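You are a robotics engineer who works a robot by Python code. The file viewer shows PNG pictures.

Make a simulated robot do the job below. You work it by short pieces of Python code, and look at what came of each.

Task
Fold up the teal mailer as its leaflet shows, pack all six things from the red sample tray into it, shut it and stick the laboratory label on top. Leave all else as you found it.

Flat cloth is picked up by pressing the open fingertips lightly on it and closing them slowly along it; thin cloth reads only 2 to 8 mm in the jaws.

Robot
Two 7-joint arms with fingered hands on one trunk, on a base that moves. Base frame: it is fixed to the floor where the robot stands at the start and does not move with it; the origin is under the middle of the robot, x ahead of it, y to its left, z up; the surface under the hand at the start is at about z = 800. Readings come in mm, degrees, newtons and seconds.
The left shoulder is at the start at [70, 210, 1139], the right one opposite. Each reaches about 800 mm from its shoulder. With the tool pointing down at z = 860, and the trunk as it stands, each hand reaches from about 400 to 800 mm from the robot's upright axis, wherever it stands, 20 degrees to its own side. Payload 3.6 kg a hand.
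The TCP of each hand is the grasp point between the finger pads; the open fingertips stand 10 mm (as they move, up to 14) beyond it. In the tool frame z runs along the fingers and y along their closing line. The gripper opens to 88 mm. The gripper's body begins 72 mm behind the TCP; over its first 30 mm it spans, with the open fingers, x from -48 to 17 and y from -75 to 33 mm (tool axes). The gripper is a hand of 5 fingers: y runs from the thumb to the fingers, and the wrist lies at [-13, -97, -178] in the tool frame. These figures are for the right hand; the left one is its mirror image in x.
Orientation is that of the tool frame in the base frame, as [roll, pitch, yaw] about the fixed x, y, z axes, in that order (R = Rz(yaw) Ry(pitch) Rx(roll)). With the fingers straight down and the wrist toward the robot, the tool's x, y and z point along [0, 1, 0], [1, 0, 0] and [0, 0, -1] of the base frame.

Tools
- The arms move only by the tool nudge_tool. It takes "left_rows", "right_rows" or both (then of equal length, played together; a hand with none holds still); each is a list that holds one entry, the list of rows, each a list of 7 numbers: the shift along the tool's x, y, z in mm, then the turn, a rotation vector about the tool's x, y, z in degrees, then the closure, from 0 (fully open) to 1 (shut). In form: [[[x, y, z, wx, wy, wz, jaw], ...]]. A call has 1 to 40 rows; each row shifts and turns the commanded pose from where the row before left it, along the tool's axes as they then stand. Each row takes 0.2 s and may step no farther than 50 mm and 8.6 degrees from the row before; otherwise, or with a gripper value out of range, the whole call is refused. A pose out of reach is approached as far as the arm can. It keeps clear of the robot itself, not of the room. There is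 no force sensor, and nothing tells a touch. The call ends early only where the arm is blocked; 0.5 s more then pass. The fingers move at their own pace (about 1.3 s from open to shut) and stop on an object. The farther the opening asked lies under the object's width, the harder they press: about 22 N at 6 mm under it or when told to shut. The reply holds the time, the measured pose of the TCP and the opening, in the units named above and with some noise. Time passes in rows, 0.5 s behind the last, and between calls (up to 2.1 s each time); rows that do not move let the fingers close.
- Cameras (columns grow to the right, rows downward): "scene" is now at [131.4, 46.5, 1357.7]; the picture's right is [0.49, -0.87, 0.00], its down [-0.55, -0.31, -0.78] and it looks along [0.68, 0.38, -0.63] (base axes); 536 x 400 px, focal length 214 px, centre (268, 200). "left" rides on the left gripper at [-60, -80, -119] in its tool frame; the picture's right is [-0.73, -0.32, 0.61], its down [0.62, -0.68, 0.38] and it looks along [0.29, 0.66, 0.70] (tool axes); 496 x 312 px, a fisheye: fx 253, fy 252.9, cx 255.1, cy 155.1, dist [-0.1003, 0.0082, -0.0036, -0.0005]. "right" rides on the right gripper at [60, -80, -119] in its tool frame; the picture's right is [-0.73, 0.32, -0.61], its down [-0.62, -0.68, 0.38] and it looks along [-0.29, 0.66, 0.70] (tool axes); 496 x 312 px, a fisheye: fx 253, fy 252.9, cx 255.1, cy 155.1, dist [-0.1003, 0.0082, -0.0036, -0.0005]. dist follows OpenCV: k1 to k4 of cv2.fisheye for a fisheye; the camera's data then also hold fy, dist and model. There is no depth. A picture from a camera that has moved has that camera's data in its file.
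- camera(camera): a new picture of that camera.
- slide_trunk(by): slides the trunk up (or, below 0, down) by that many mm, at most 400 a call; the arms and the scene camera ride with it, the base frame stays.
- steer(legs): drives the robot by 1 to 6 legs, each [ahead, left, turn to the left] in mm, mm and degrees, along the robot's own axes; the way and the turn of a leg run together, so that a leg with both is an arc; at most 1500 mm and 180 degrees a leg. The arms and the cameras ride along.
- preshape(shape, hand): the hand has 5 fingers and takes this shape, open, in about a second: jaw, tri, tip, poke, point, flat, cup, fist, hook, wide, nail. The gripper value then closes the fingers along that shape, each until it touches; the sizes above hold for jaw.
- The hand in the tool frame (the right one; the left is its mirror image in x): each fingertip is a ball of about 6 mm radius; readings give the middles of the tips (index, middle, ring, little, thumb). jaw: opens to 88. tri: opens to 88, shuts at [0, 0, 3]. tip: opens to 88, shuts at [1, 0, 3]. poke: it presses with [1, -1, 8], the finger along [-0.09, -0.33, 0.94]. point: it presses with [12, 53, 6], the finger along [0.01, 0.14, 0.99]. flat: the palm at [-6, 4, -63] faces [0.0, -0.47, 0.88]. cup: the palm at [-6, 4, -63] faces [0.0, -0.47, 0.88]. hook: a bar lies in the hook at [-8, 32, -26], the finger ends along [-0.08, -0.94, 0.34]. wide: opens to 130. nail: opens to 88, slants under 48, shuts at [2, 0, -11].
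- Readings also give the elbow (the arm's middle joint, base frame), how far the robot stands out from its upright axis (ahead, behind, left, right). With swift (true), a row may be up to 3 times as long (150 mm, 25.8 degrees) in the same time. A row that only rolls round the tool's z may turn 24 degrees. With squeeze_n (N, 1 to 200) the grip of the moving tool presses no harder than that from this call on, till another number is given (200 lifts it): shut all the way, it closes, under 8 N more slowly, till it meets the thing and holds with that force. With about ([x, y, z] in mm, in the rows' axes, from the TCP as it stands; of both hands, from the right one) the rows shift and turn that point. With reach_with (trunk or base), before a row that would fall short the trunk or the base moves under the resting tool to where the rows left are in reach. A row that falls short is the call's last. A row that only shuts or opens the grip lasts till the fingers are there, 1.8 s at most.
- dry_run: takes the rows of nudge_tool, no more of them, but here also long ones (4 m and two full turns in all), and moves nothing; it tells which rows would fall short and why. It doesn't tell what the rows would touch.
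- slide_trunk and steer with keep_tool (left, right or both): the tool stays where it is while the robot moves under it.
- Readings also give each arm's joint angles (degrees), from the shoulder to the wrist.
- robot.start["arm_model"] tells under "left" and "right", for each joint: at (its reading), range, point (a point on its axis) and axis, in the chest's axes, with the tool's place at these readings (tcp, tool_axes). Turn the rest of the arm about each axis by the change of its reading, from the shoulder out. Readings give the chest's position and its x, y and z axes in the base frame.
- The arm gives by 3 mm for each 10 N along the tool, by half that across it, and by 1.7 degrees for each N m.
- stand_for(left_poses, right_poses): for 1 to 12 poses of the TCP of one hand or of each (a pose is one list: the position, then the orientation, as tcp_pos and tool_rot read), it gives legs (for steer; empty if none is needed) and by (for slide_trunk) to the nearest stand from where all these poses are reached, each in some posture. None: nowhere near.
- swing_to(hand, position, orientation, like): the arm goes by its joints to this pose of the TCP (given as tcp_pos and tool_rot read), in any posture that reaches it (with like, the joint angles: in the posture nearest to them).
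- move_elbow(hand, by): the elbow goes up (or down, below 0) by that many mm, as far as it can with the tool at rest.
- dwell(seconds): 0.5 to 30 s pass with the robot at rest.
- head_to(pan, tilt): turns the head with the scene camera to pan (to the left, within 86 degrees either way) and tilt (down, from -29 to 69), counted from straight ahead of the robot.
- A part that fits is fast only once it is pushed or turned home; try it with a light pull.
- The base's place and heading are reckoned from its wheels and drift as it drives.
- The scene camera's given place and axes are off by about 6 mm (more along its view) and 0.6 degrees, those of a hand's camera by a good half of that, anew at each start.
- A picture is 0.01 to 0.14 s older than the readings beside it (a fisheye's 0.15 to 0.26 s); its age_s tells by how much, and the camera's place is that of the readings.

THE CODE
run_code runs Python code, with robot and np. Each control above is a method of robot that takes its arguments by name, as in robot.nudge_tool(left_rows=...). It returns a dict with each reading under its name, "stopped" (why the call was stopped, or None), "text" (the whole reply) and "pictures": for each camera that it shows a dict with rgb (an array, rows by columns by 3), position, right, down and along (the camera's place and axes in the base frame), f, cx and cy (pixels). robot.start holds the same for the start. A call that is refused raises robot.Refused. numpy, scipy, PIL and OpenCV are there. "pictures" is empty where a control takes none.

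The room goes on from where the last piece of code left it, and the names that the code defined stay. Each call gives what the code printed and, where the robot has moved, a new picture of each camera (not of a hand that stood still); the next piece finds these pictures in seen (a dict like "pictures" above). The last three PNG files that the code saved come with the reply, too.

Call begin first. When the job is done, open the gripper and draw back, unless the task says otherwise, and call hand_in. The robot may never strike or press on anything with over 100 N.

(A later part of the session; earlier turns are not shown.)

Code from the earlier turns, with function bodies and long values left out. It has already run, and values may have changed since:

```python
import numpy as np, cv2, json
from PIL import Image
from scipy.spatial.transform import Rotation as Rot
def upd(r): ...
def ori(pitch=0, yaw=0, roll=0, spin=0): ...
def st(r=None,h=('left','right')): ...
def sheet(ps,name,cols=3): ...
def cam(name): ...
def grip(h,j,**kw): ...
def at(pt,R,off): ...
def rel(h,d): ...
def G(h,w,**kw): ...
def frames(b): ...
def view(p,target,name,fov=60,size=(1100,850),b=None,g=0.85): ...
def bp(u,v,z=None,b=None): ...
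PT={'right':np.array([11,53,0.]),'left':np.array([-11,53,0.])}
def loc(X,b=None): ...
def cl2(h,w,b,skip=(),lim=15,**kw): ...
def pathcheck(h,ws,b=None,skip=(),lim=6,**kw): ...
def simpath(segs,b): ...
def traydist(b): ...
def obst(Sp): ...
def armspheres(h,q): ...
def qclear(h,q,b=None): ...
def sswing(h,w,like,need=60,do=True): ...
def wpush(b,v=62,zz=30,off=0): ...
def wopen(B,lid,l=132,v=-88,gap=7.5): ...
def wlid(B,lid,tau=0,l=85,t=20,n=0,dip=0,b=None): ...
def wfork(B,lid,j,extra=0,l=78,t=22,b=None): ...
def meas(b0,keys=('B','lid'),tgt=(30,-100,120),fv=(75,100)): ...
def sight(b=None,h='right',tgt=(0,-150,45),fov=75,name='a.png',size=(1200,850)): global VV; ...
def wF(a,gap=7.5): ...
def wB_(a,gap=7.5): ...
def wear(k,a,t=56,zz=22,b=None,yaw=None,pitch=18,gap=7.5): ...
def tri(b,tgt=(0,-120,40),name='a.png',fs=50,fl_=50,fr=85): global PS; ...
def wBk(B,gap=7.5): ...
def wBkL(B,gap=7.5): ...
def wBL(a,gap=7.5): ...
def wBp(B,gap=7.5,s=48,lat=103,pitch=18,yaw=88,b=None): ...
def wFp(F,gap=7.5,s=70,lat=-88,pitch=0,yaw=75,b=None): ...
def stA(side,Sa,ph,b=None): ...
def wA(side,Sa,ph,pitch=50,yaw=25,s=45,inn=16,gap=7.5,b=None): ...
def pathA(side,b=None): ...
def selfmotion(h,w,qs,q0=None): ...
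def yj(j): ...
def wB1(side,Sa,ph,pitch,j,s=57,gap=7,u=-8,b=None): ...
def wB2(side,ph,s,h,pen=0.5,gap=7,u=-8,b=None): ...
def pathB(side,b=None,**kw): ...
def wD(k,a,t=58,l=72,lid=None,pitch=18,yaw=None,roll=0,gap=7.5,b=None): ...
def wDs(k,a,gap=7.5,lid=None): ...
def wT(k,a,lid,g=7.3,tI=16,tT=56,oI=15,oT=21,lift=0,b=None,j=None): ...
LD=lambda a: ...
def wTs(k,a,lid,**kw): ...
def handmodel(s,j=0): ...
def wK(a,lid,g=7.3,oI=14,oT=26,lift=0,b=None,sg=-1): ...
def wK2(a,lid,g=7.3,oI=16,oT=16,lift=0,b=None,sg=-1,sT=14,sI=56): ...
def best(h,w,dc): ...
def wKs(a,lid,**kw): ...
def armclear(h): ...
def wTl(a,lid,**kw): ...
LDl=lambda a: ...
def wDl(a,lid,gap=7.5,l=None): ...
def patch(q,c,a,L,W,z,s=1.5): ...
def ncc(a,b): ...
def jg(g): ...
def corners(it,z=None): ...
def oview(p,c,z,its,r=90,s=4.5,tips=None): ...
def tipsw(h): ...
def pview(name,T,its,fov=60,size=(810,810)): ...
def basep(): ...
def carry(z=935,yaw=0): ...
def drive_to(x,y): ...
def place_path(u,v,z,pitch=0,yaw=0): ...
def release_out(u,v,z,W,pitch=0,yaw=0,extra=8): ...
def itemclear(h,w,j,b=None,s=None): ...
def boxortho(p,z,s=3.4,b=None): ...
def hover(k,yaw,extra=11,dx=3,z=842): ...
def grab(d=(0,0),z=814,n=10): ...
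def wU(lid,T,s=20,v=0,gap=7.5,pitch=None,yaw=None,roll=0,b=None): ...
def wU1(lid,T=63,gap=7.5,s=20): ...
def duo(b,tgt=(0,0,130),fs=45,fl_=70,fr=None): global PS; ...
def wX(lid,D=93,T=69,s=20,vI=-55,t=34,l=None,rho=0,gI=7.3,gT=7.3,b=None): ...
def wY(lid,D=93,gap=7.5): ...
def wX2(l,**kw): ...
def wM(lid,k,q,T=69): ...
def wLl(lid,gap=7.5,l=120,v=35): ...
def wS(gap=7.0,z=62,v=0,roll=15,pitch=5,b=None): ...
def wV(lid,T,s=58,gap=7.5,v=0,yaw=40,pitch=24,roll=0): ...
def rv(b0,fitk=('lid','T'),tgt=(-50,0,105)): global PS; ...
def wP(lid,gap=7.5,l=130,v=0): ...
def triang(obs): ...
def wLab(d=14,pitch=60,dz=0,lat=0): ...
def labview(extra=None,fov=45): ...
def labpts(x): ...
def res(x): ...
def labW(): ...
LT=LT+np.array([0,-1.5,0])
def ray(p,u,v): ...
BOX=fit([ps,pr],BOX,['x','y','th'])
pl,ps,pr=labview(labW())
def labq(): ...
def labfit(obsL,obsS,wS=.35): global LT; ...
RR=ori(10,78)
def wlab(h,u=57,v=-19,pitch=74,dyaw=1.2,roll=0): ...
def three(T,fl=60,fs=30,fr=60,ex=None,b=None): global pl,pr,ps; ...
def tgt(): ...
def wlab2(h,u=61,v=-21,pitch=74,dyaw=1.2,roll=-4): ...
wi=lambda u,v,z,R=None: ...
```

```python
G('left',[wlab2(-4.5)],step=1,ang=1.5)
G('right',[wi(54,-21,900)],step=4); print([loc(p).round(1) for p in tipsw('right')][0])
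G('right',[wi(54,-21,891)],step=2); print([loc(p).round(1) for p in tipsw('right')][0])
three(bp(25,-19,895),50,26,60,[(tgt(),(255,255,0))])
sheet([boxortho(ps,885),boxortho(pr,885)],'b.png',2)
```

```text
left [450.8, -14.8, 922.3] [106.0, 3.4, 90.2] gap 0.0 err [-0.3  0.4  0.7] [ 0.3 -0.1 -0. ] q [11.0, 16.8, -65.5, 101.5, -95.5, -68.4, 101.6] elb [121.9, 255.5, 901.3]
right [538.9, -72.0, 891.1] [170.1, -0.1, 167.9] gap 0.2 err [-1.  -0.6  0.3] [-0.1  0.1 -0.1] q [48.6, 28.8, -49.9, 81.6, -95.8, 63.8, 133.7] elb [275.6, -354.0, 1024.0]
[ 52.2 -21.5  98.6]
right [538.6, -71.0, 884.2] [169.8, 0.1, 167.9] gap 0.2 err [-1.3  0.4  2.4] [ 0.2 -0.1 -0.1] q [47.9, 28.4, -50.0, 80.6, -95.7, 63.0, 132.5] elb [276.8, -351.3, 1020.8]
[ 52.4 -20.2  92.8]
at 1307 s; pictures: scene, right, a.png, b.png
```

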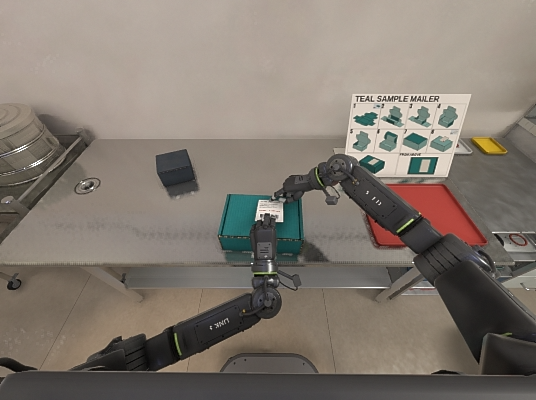

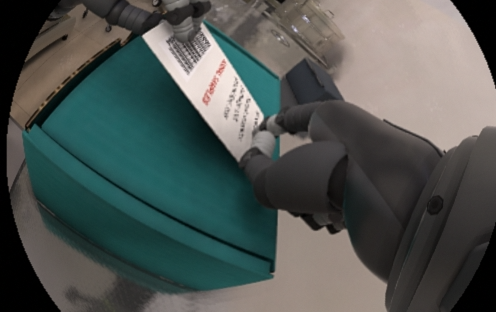

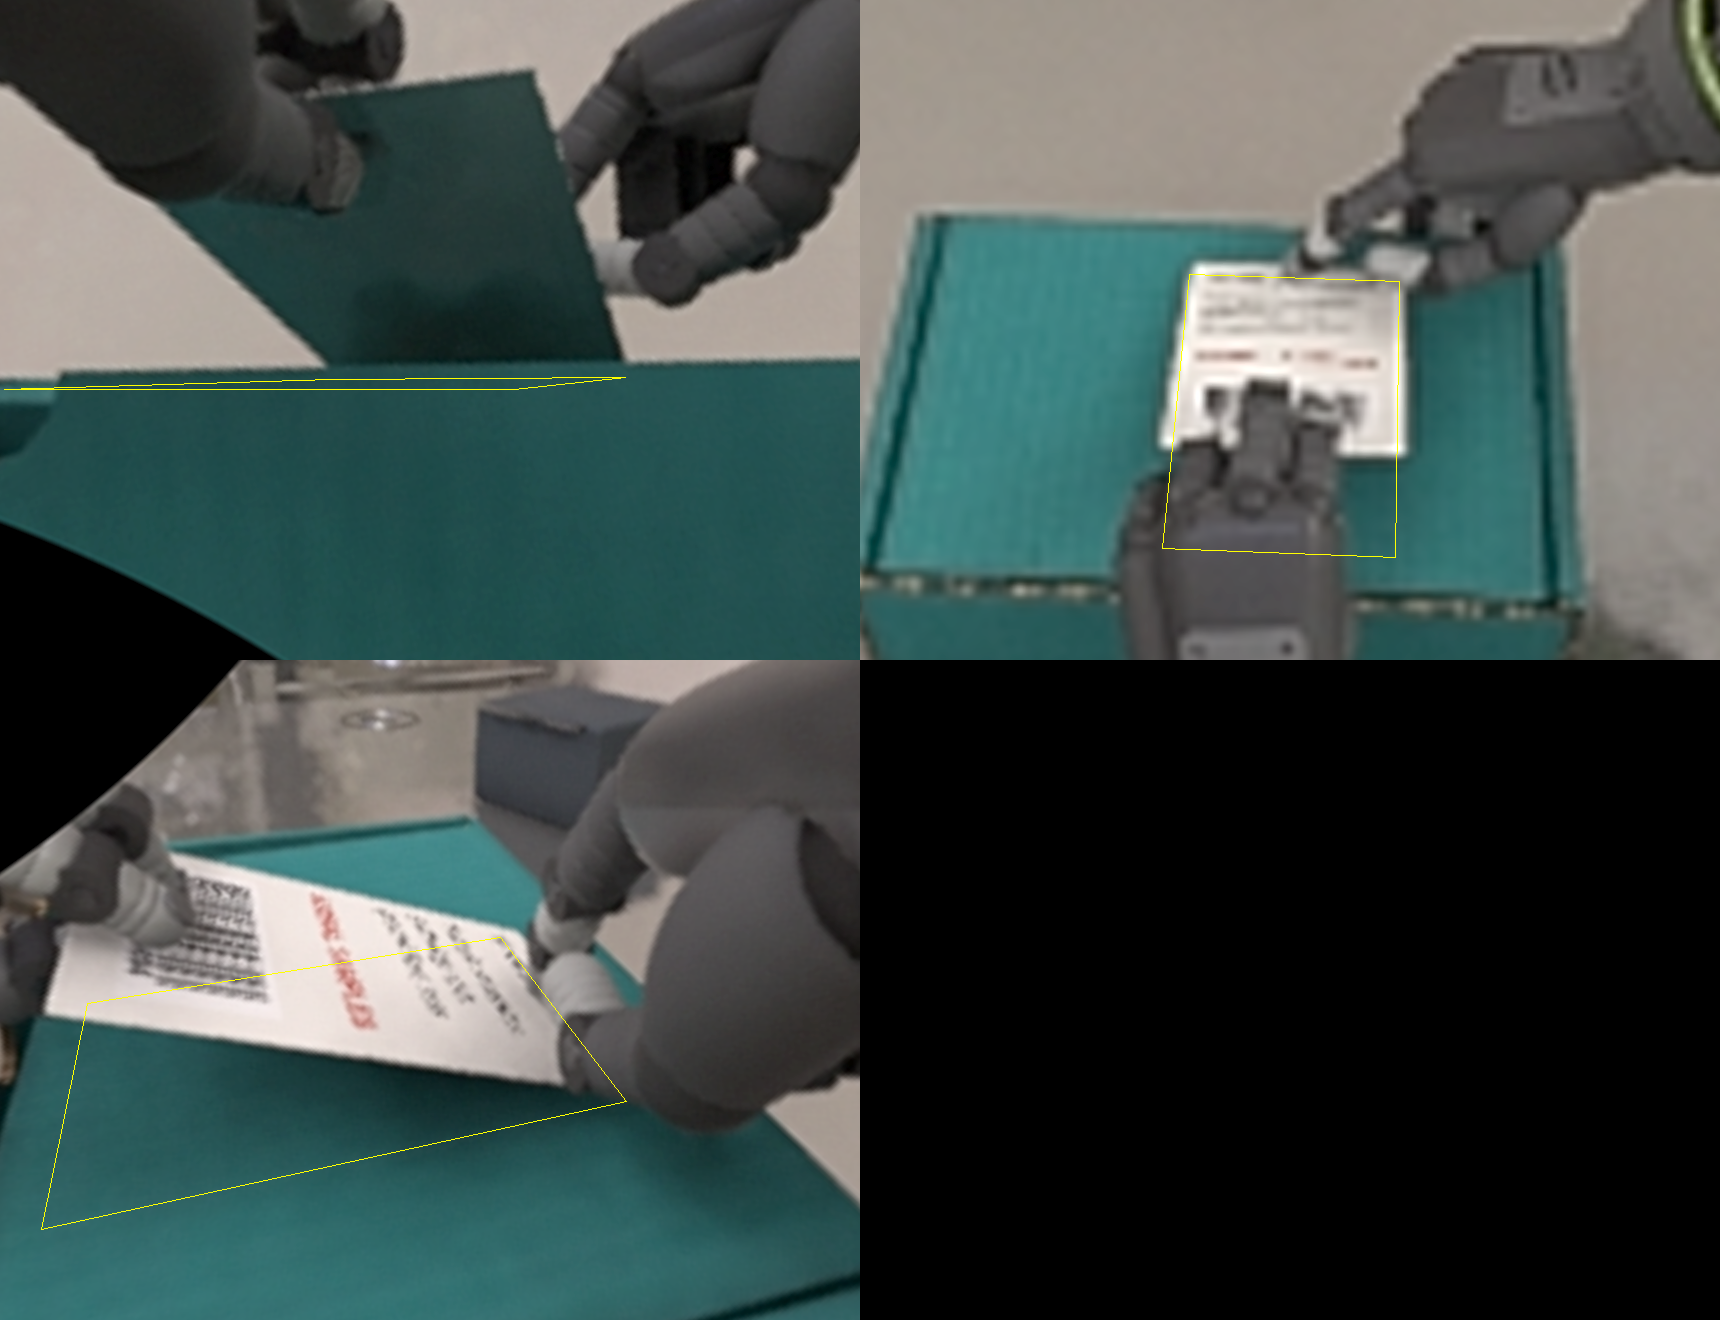

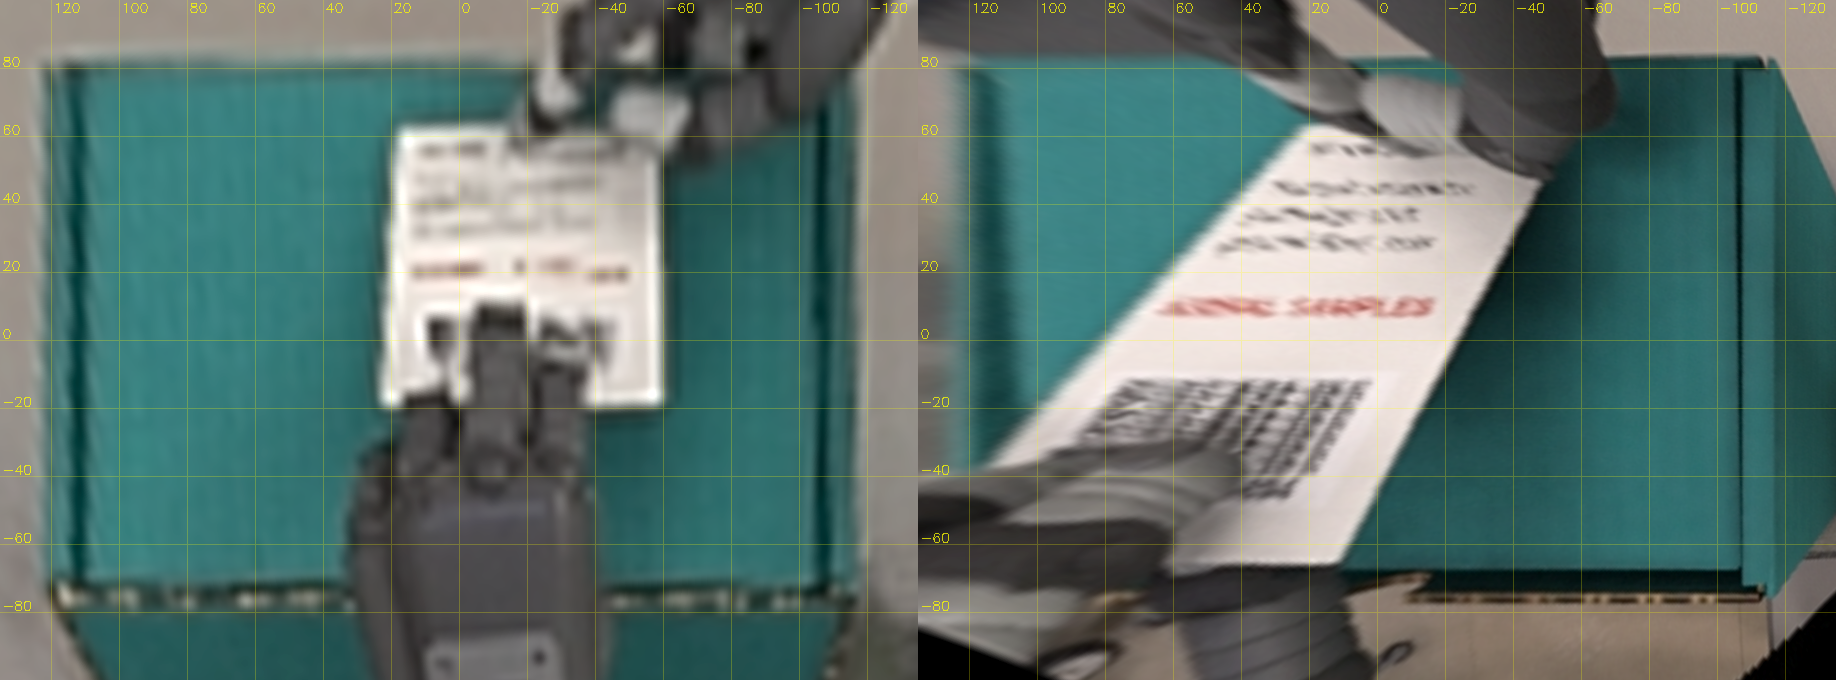

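```python
r=grip('left',jg(11)); st(r,['left','right'])
print([loc(p).round(1) for p in tipsw('right')][0]); print([loc(p).round(1) for p in tipsw('left')])
three(bp(0,-19,895),60,26,75,[(tgt(),(255,255,0))])
```

```text
left [449.9, -14.2, 921.6] [106.0, 3.4, 90.2] gap 12.0 err [-1.2  1.  -0. ] [ 0.3 -0.1 -0. ] q [11.0, 16.7, -65.6, 101.4, -95.5, -68.5, 101.7] elb [124.3, 258.8, 900.7]
right [538.6, -71.0, 883.7] [169.9, 0.0, 167.9] gap 80.6 err [-1.3  0.4  1.9] [ 0.1 -0.  -0.1] q [47.9, 28.4, -50.0, 80.5, -95.7, 63.0, 132.5] elb [276.8, -351.3, 1020.8]
[ 51.8 -20.2  91.9]
[array([-30.3, -28.7, 130.6]), array([-31.3, -12.8, 130.8]), array([-84. ,  -1.6, 127.6]), array([-89.8,   8.2, 126.7]), array([-37.8, -21.5, 107. ])]
at 1309 s; pictures: scene, right, left, a.png
```

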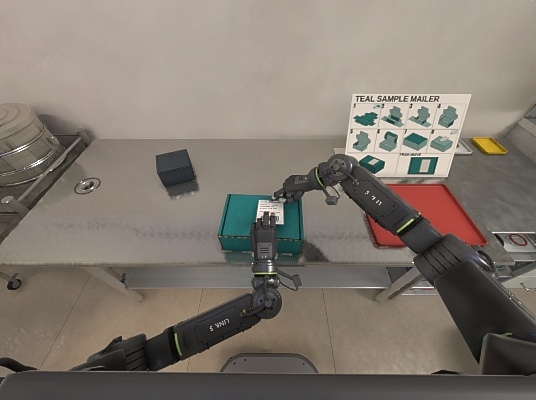

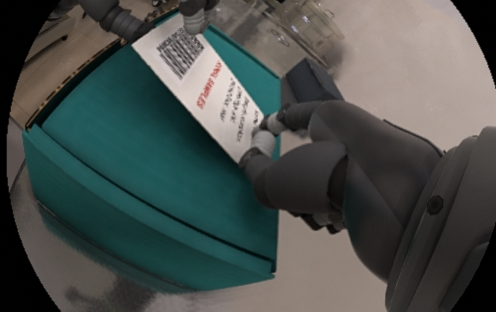

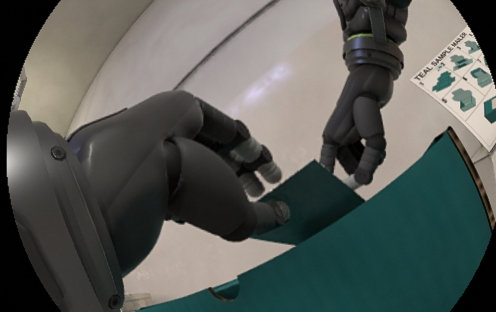

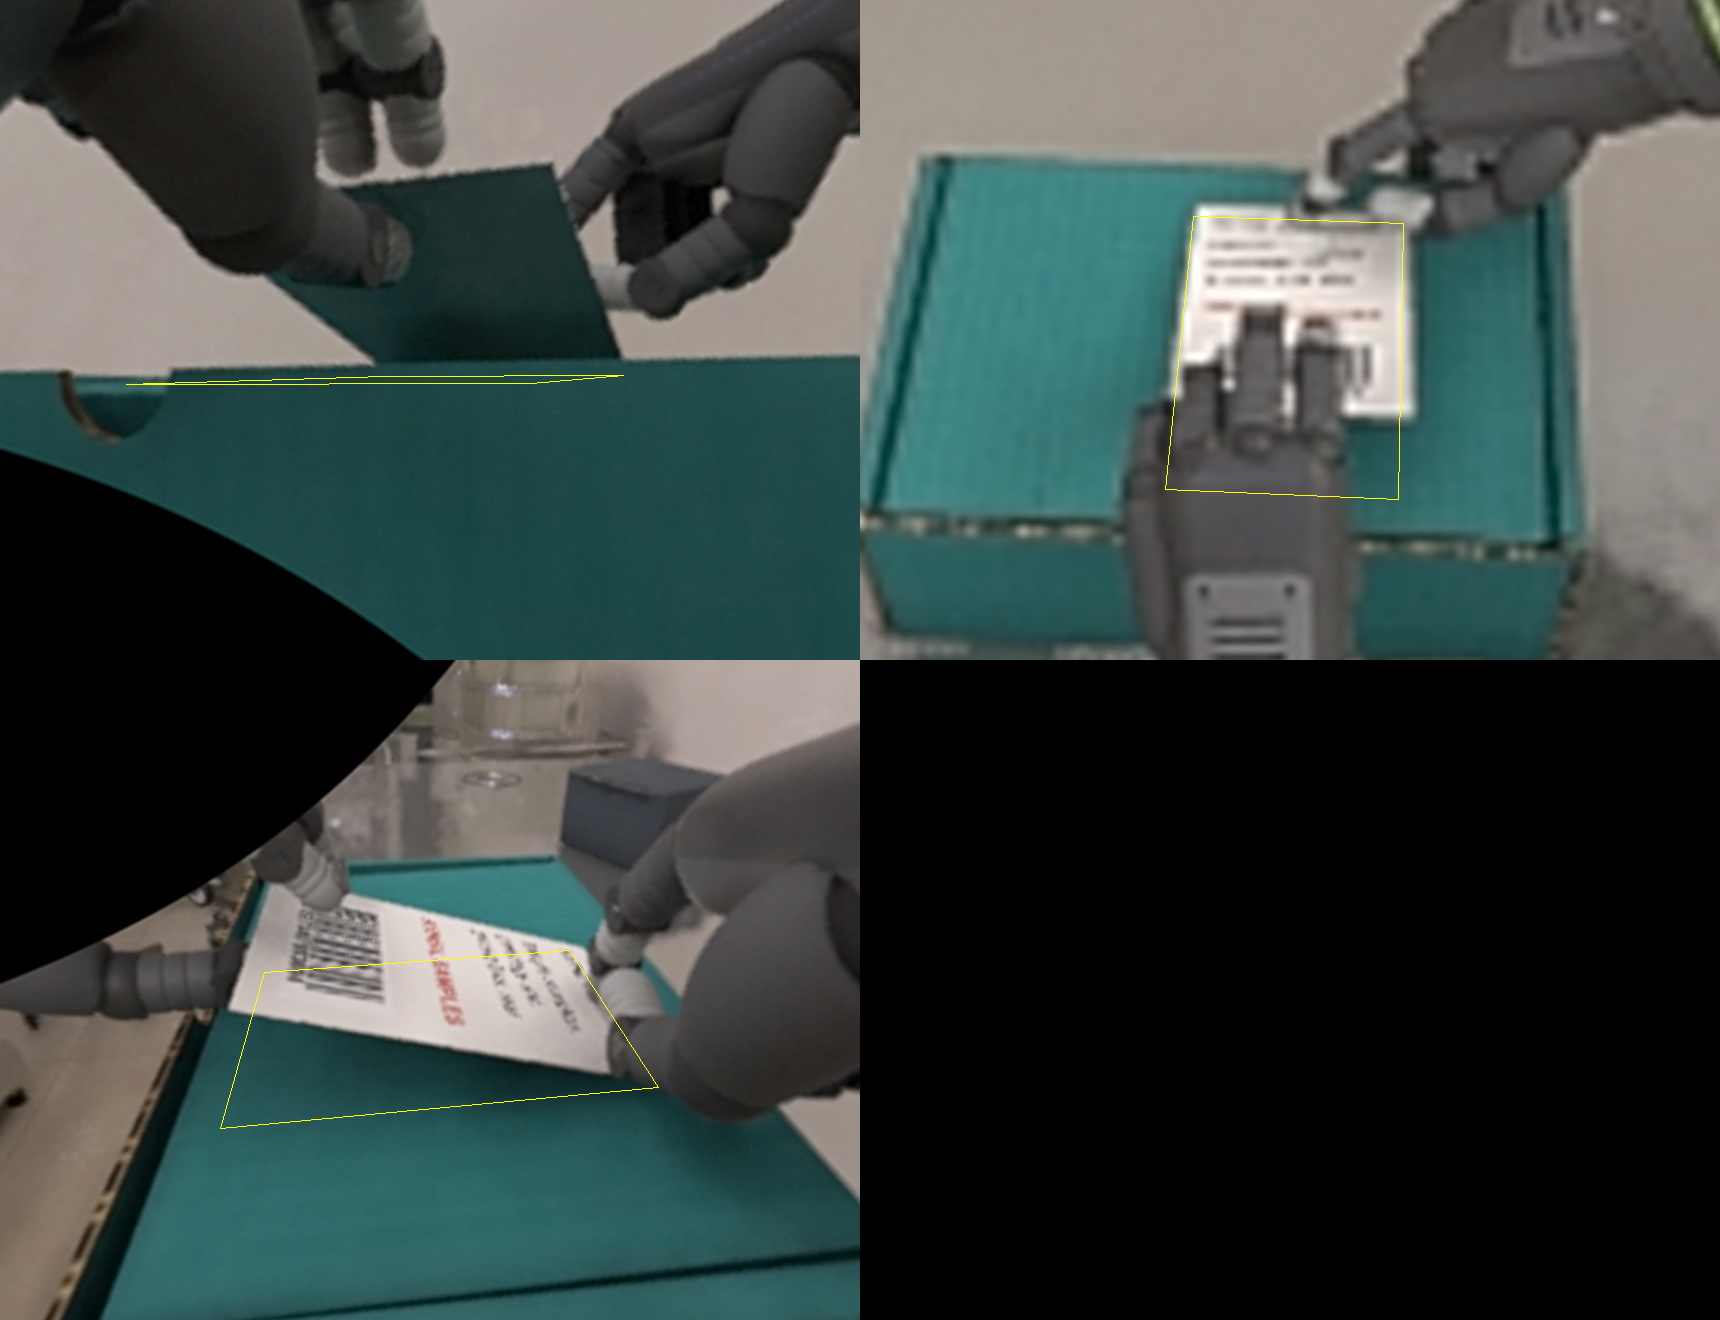

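```python
du=frames(BOX)['base'][:3,0]; dv=frames(BOX)['base'][:3,1]
G('right',[wi(54,-21,889.5)],step=1)
G('left',[rel('left',-du*38)],step=2.5)
print([loc(p).round(1) for p in tipsw('right')][0]); print([loc(p).round(1) for p in tipsw('left')])
three(bp(0,-19,895),60,26,75,[(tgt(),(255,255,0))])
sheet([boxortho(ps,884),boxortho(pr,884)],'b.png',2)
```

```text
right [538.7, -70.8, 883.7] [169.7, -0.1, 168.0] gap 0.0 err [-1.2  0.6  3.4] [ 0.3  0.  -0. ] q [47.9, 28.4, -50.0, 80.5, -95.6, 62.9, 132.3] elb [274.3, -352.7, 1020.1]
left [412.7, -13.9, 921.4] [106.0, 3.4, 90.1] gap 11.3 err [-0.5 -0.4 -0.2] [ 0.3 -0.1 -0.1] q [4.1, 17.3, -64.7, 105.7, -101.0, -68.1, 100.6] elb [88.3, 264.0, 894.9]
[ 52.2 -23.1  90.2]
[array([-67.5, -30.1, 130.4]), array([-68.4, -14.2, 130.6]), array([-121.1,   -2.8,  127.4]), array([-127. ,    6.1,  126.5]), array([-73.8, -23.3, 107.6])]
at 1313 s; pictures: scene, right, left, a.png, b.png
```

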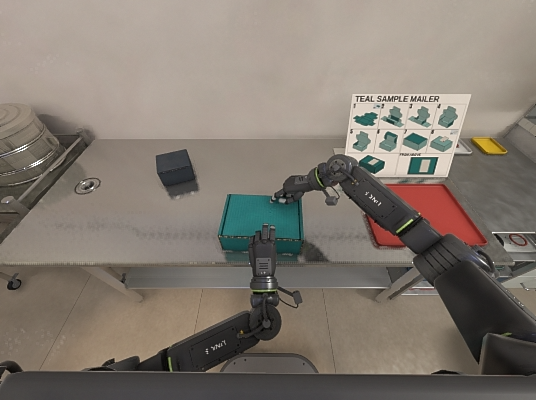

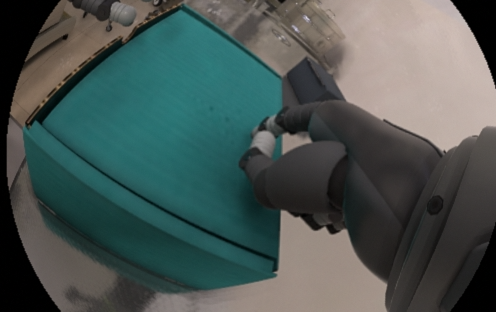

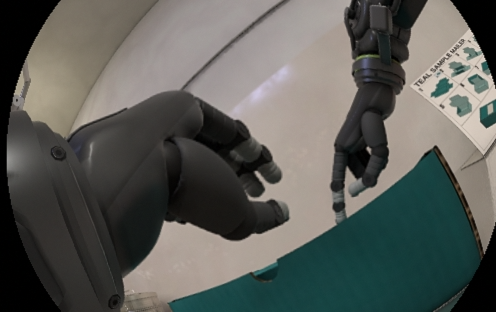

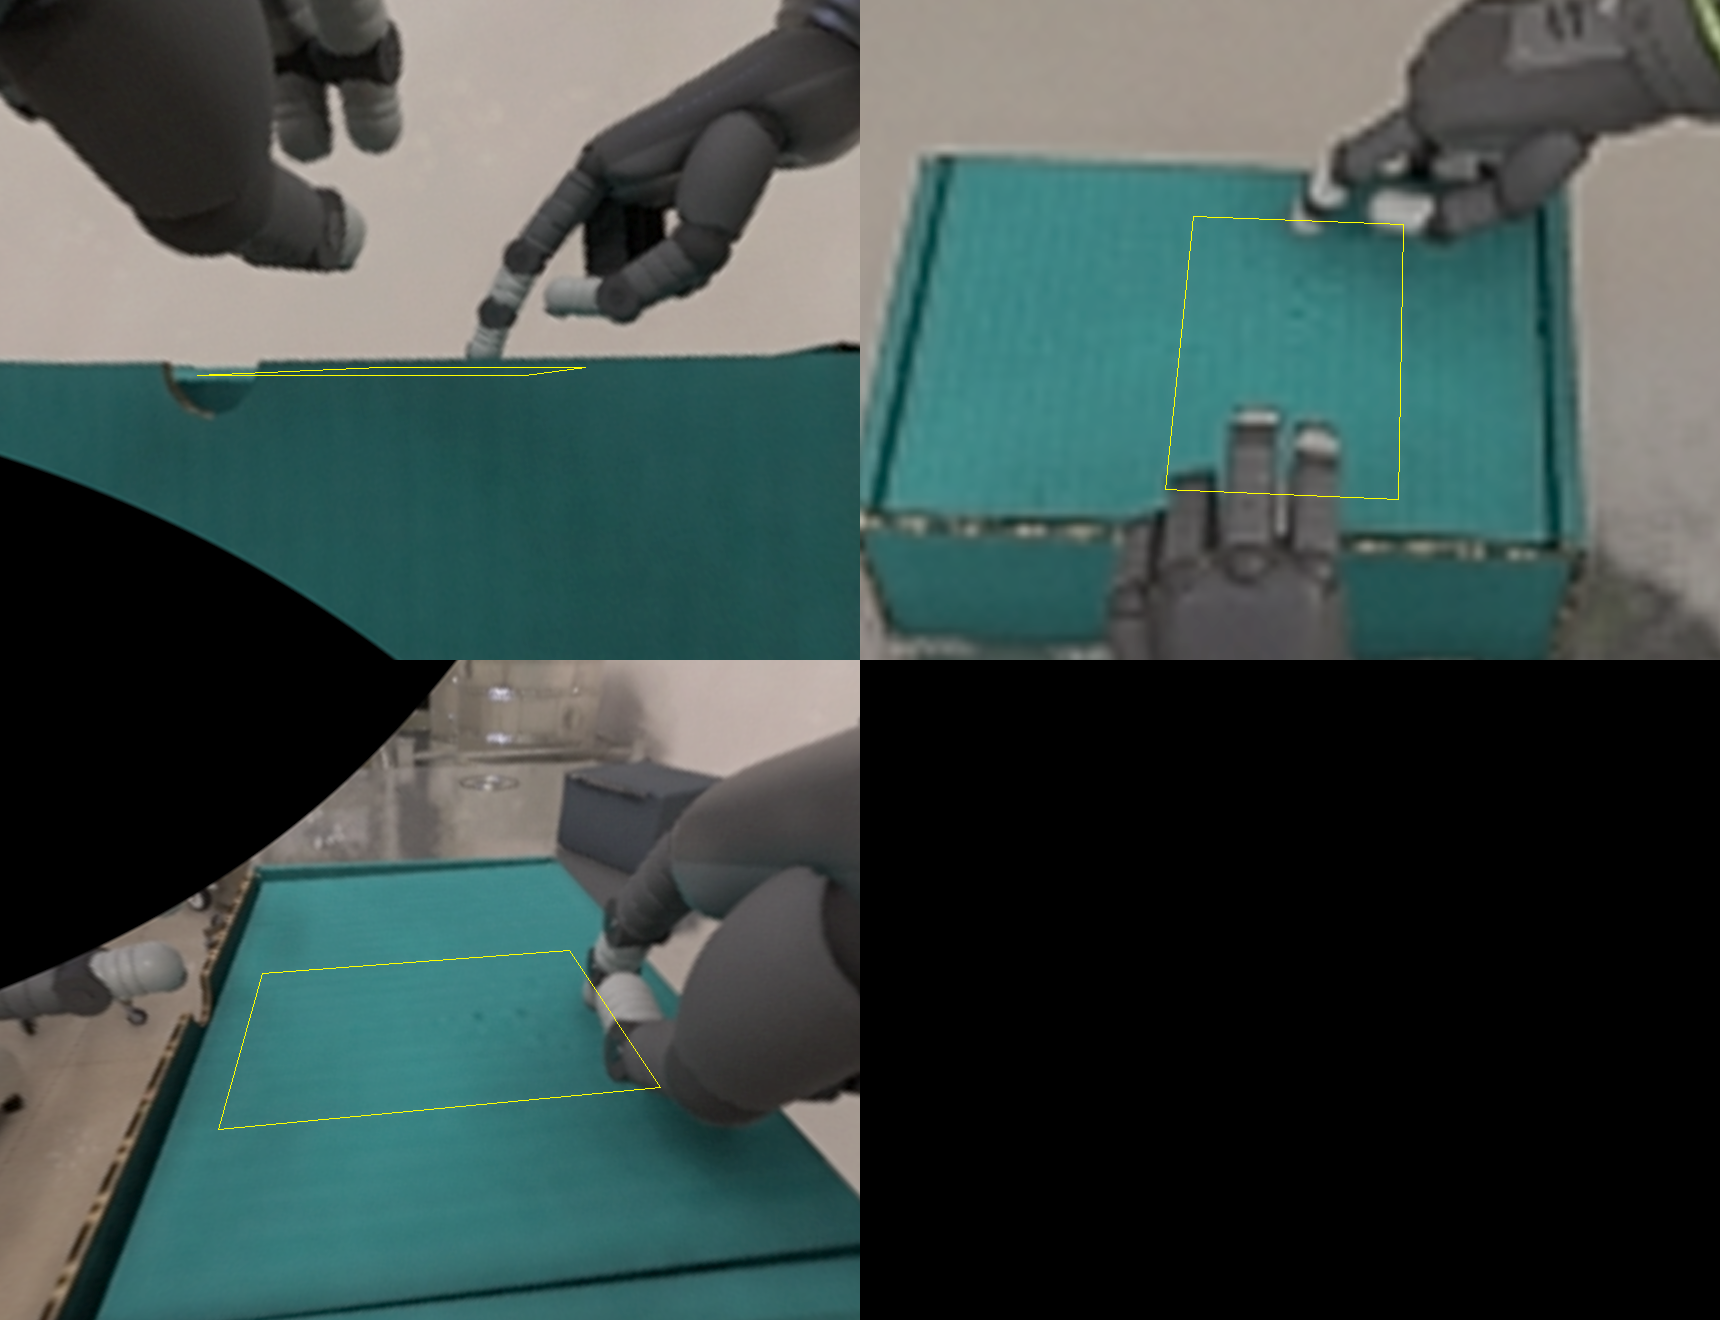

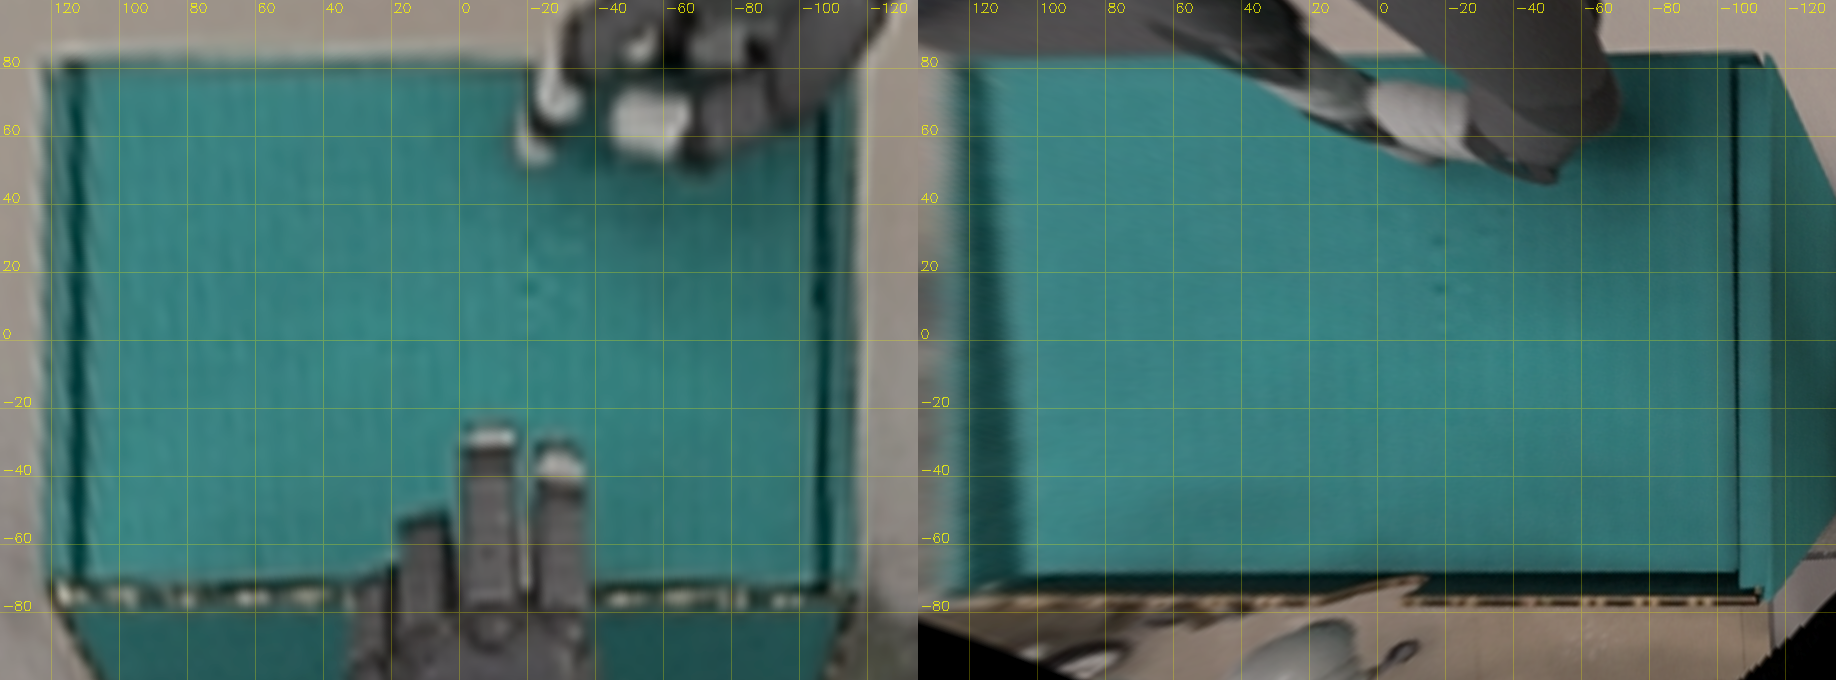

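```python
ims=[]
for z in (891.5,893,895,900):
    G('right',[wi(54,-21,z)],step=1)
    pr=cam('right'); print([loc(p).round(1) for p in tipsw('right')][0])
    ims.append(view(pr,bp(0,-19,890),None,fov=80,size=(860,660)))
sheet(ims,'a.png',2)
```

```text
right [540.7, -73.1, 882.3] [170.0, 0.0, 168.0] gap 0.0 err [ 0.8 -1.7  0. ] [-0.  0.  0.] q [47.9, 28.4, -50.1, 80.5, -95.8, 63.0, 132.4] elb [273.5, -352.6, 1022.2]
[ 54.4 -21.6  91. ]
right [540.2, -73.1, 885.4] [170.1, 0.0, 167.9] gap 0.0 err [ 0.3 -1.7  1.6] [-0.1  0.  -0.1] q [48.2, 28.4, -50.1, 80.5, -95.7, 63.2, 132.6] elb [276.6, -351.8, 1023.9]
[ 54.  -21.6  94. ]
right [540.0, -73.4, 885.9] [170.1, 0.0, 167.9] gap 0.0 err [ 0.1 -2.   0.1] [-0.1  0.  -0.1] q [48.4, 28.4, -50.1, 80.7, -95.7, 63.4, 133.0] elb [274.7, -353.8, 1025.3]
[ 53.8 -21.9  94.5]
right [539.6, -71.2, 890.7] [170.1, 0.0, 167.9] gap 0.0 err [-0.3  0.2 -0.1] [-0.1  0.  -0.1] q [48.7, 28.5, -50.0, 81.2, -95.8, 63.7, 133.5] elb [274.8, -352.3, 1025.4]
[ 53.3 -19.7  99.3]
at 1317 s; pictures: scene, right, a.png
```

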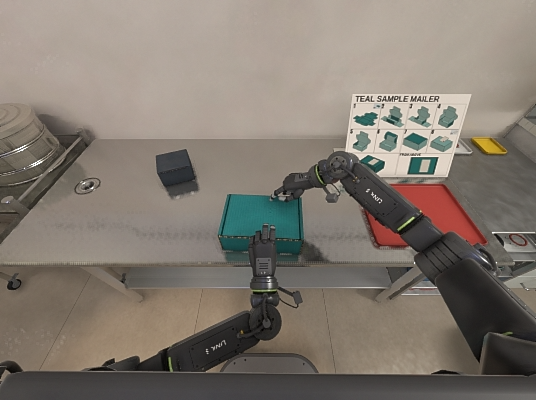

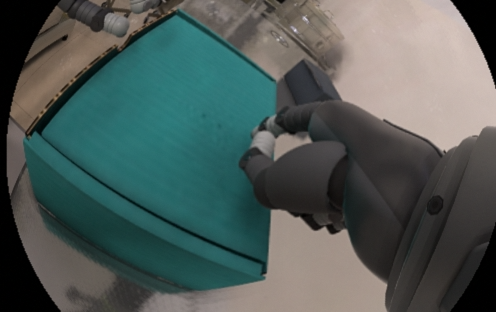

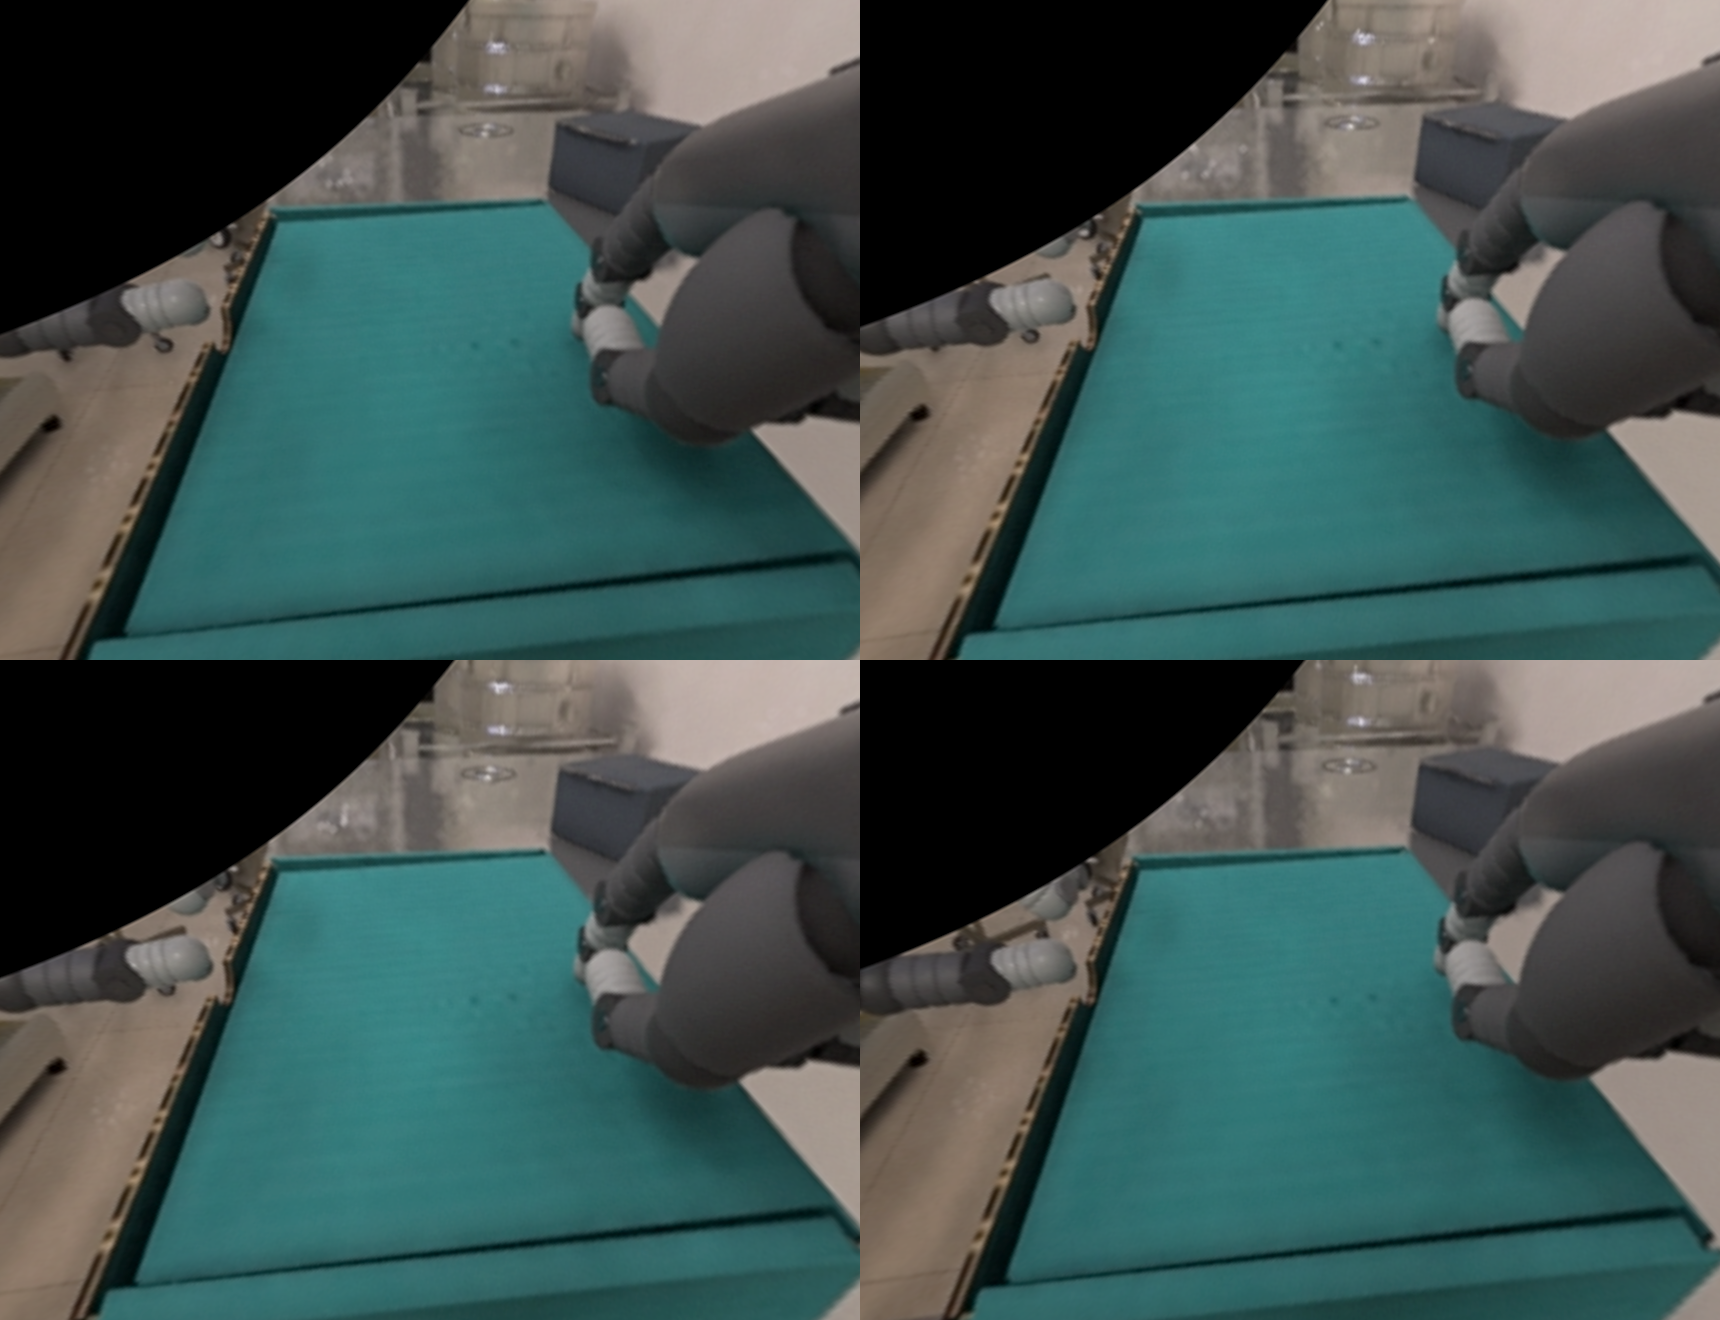

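```python
G('right',[wi(54,-21,930),wi(40,-150,990)],step=20)
G('left',[rel('left',(0,0,60)),(np.array([430,200,1010.]),ori(60,0))],step=20,ang=4)
pics=[]
for pan,tilt in ((0,35),(0,69),(35,60),(-35,60)):
    upd(robot.head_to(pan=pan,tilt=tilt)); pics.append(cam('scene'))
upd(robot.head_to(pan=0,tilt=50))
big=lambda p,f=2:cv2.resize(p['rgb'],None,fx=f,fy=f,interpolation=cv2.INTER_CUBIC)
sheet([big(p,1.8) for p in pics],'a.png',2)
```

```text
right [520.1, -200.0, 984.8] [170.0, 0.0, 167.9] gap 0.0 err [-0.2 -0.4  4. ] [-0.   0.  -0.1] q [57.1, 50.5, -51.3, 90.2, -75.8, 69.4, 129.8] elb [242.1, -449.6, 1096.1]
left [427.8, 201.0, 1008.4] [119.7, 0.0, 89.9] gap 11.3 err [-2.2  1.  -1.6] [-0.  -0.3 -0.1] q [-6.5, 61.2, -34.7, 142.2, -57.3, -59.1, 93.2] elb [59.4, 454.7, 1029.2]
at 1330 s; pictures: scene, right, left, a.png
```

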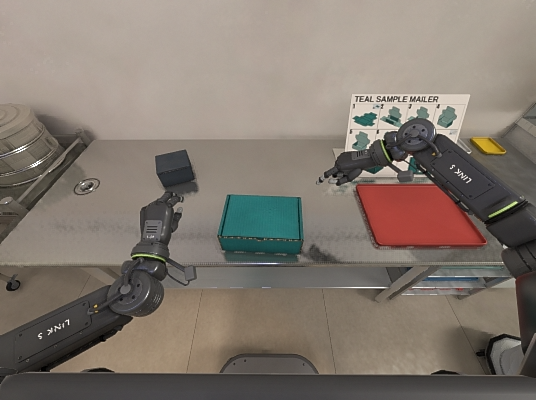

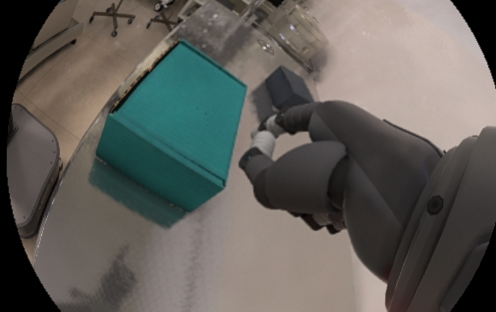

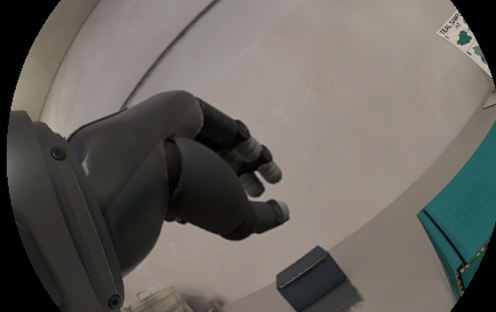

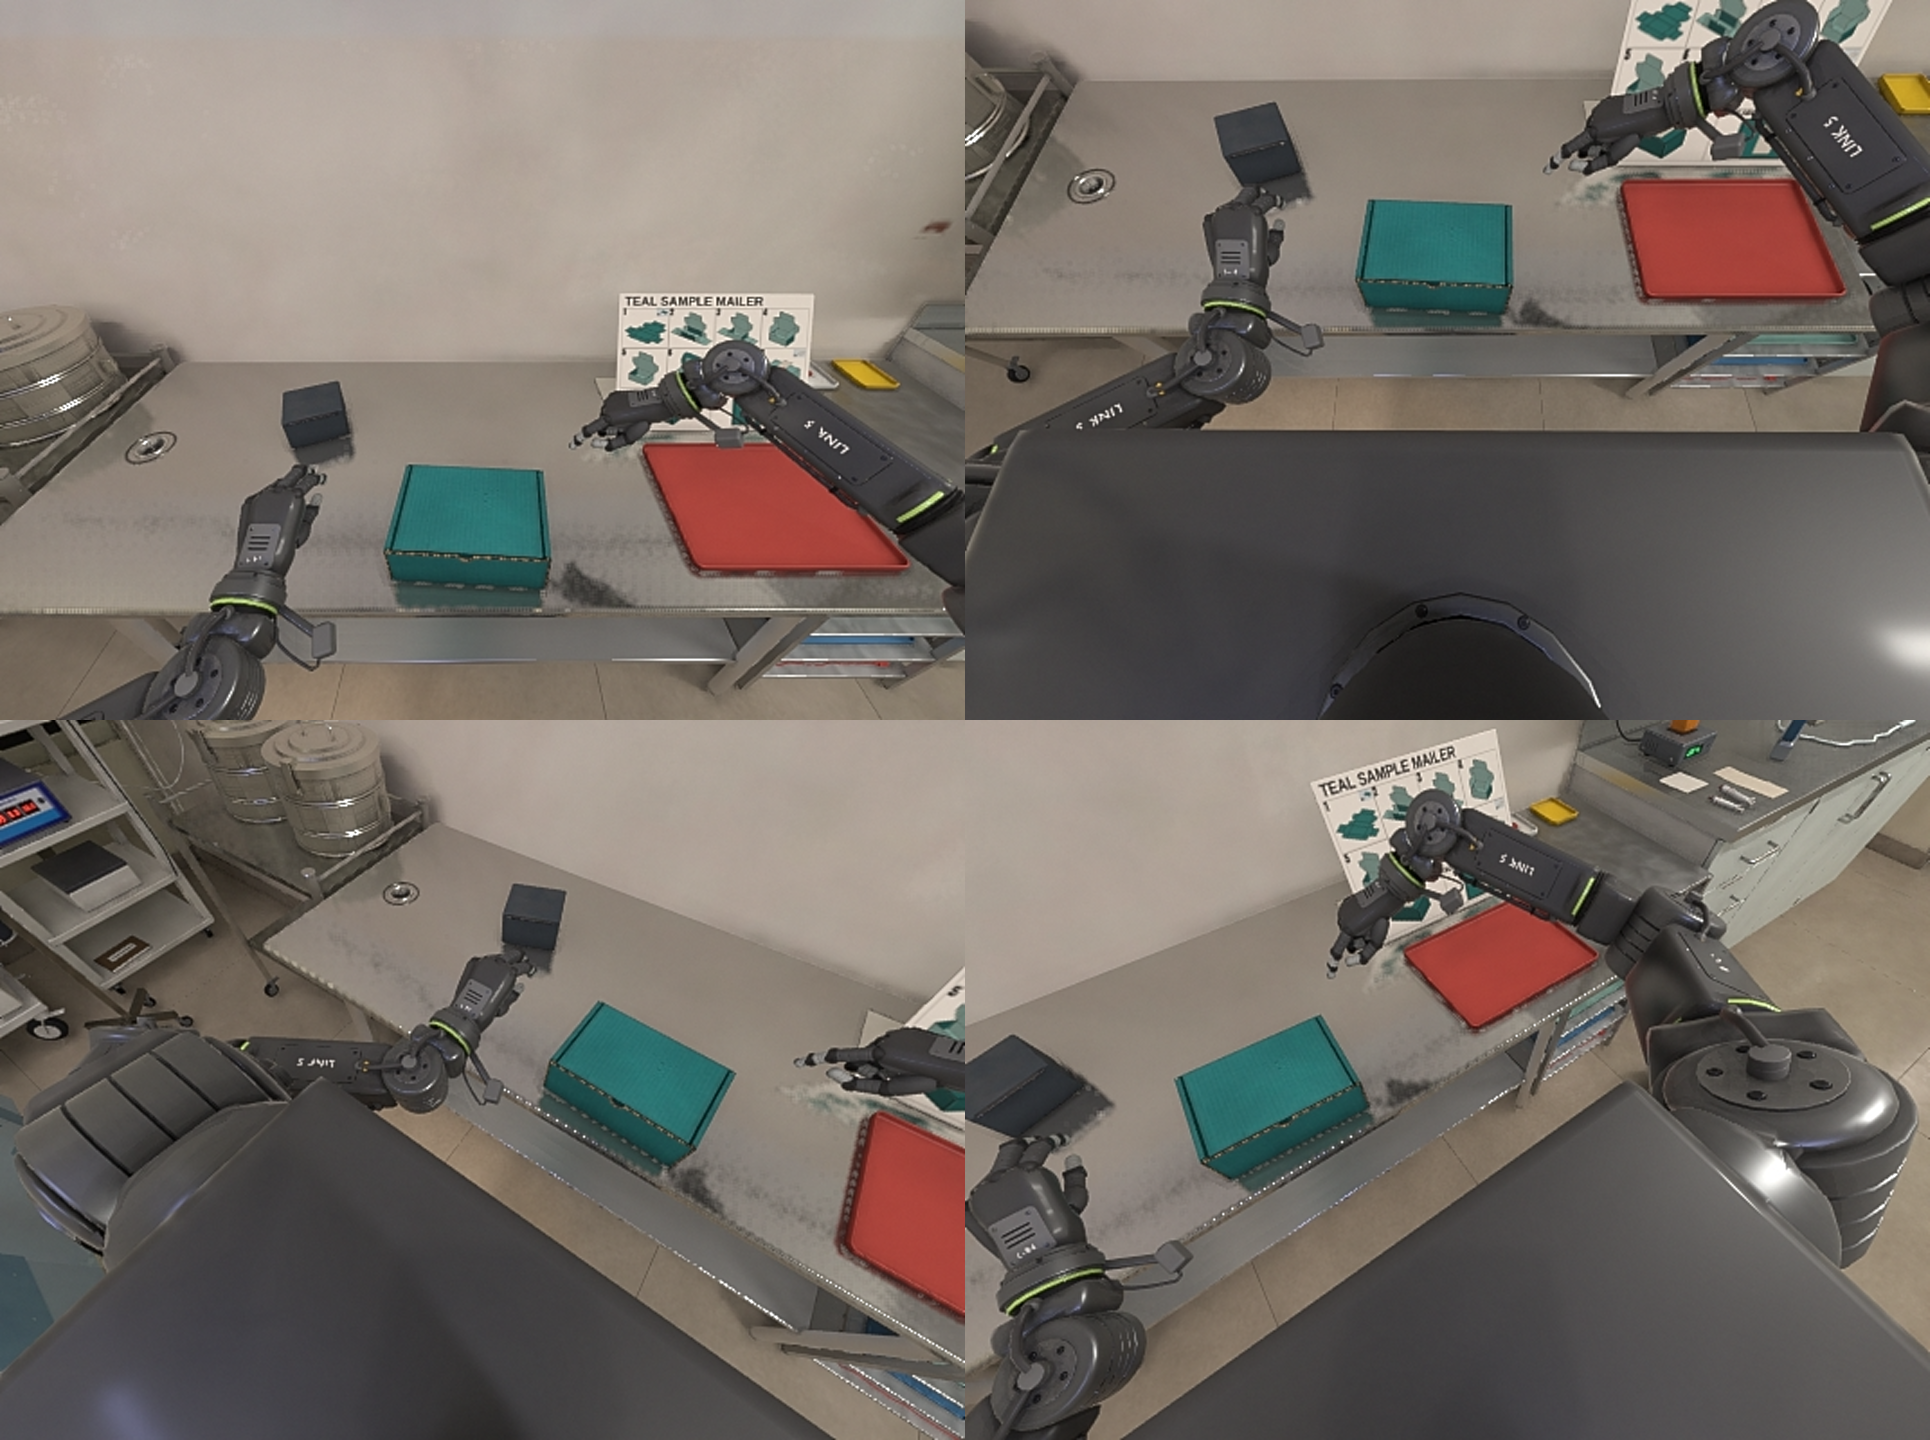

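```python
w=(np.array([330,-150,1000.]),ori(0,95))
G('right',[w],step=25,ang=5,dry=True)
G('right',[w],step=25,ang=5)
pr=cam('right')
ims=[view(pr,(200,50,200),None,fov=100,size=(950,750)),view(pr,(500,150,200),None,fov=90,size=(950,750))]
sheet(ims,'a.png',2); Image.fromarray(big(pr,3)).save('b.png')
```

```text
8 rows: ['every row is in reach']
right [330.2, -149.8, 1001.3] [179.9, -0.2, -175.1] gap 0.0 err [0.2 0.2 1.3] [ 0.1  0.2 -0.1] q [58.9, 63.8, -58.4, 132.1, -78.4, 69.3, 147.4] elb [197.7, -490.6, 1123.6]
at 1333 s; pictures: scene, right, a.png, b.png
```

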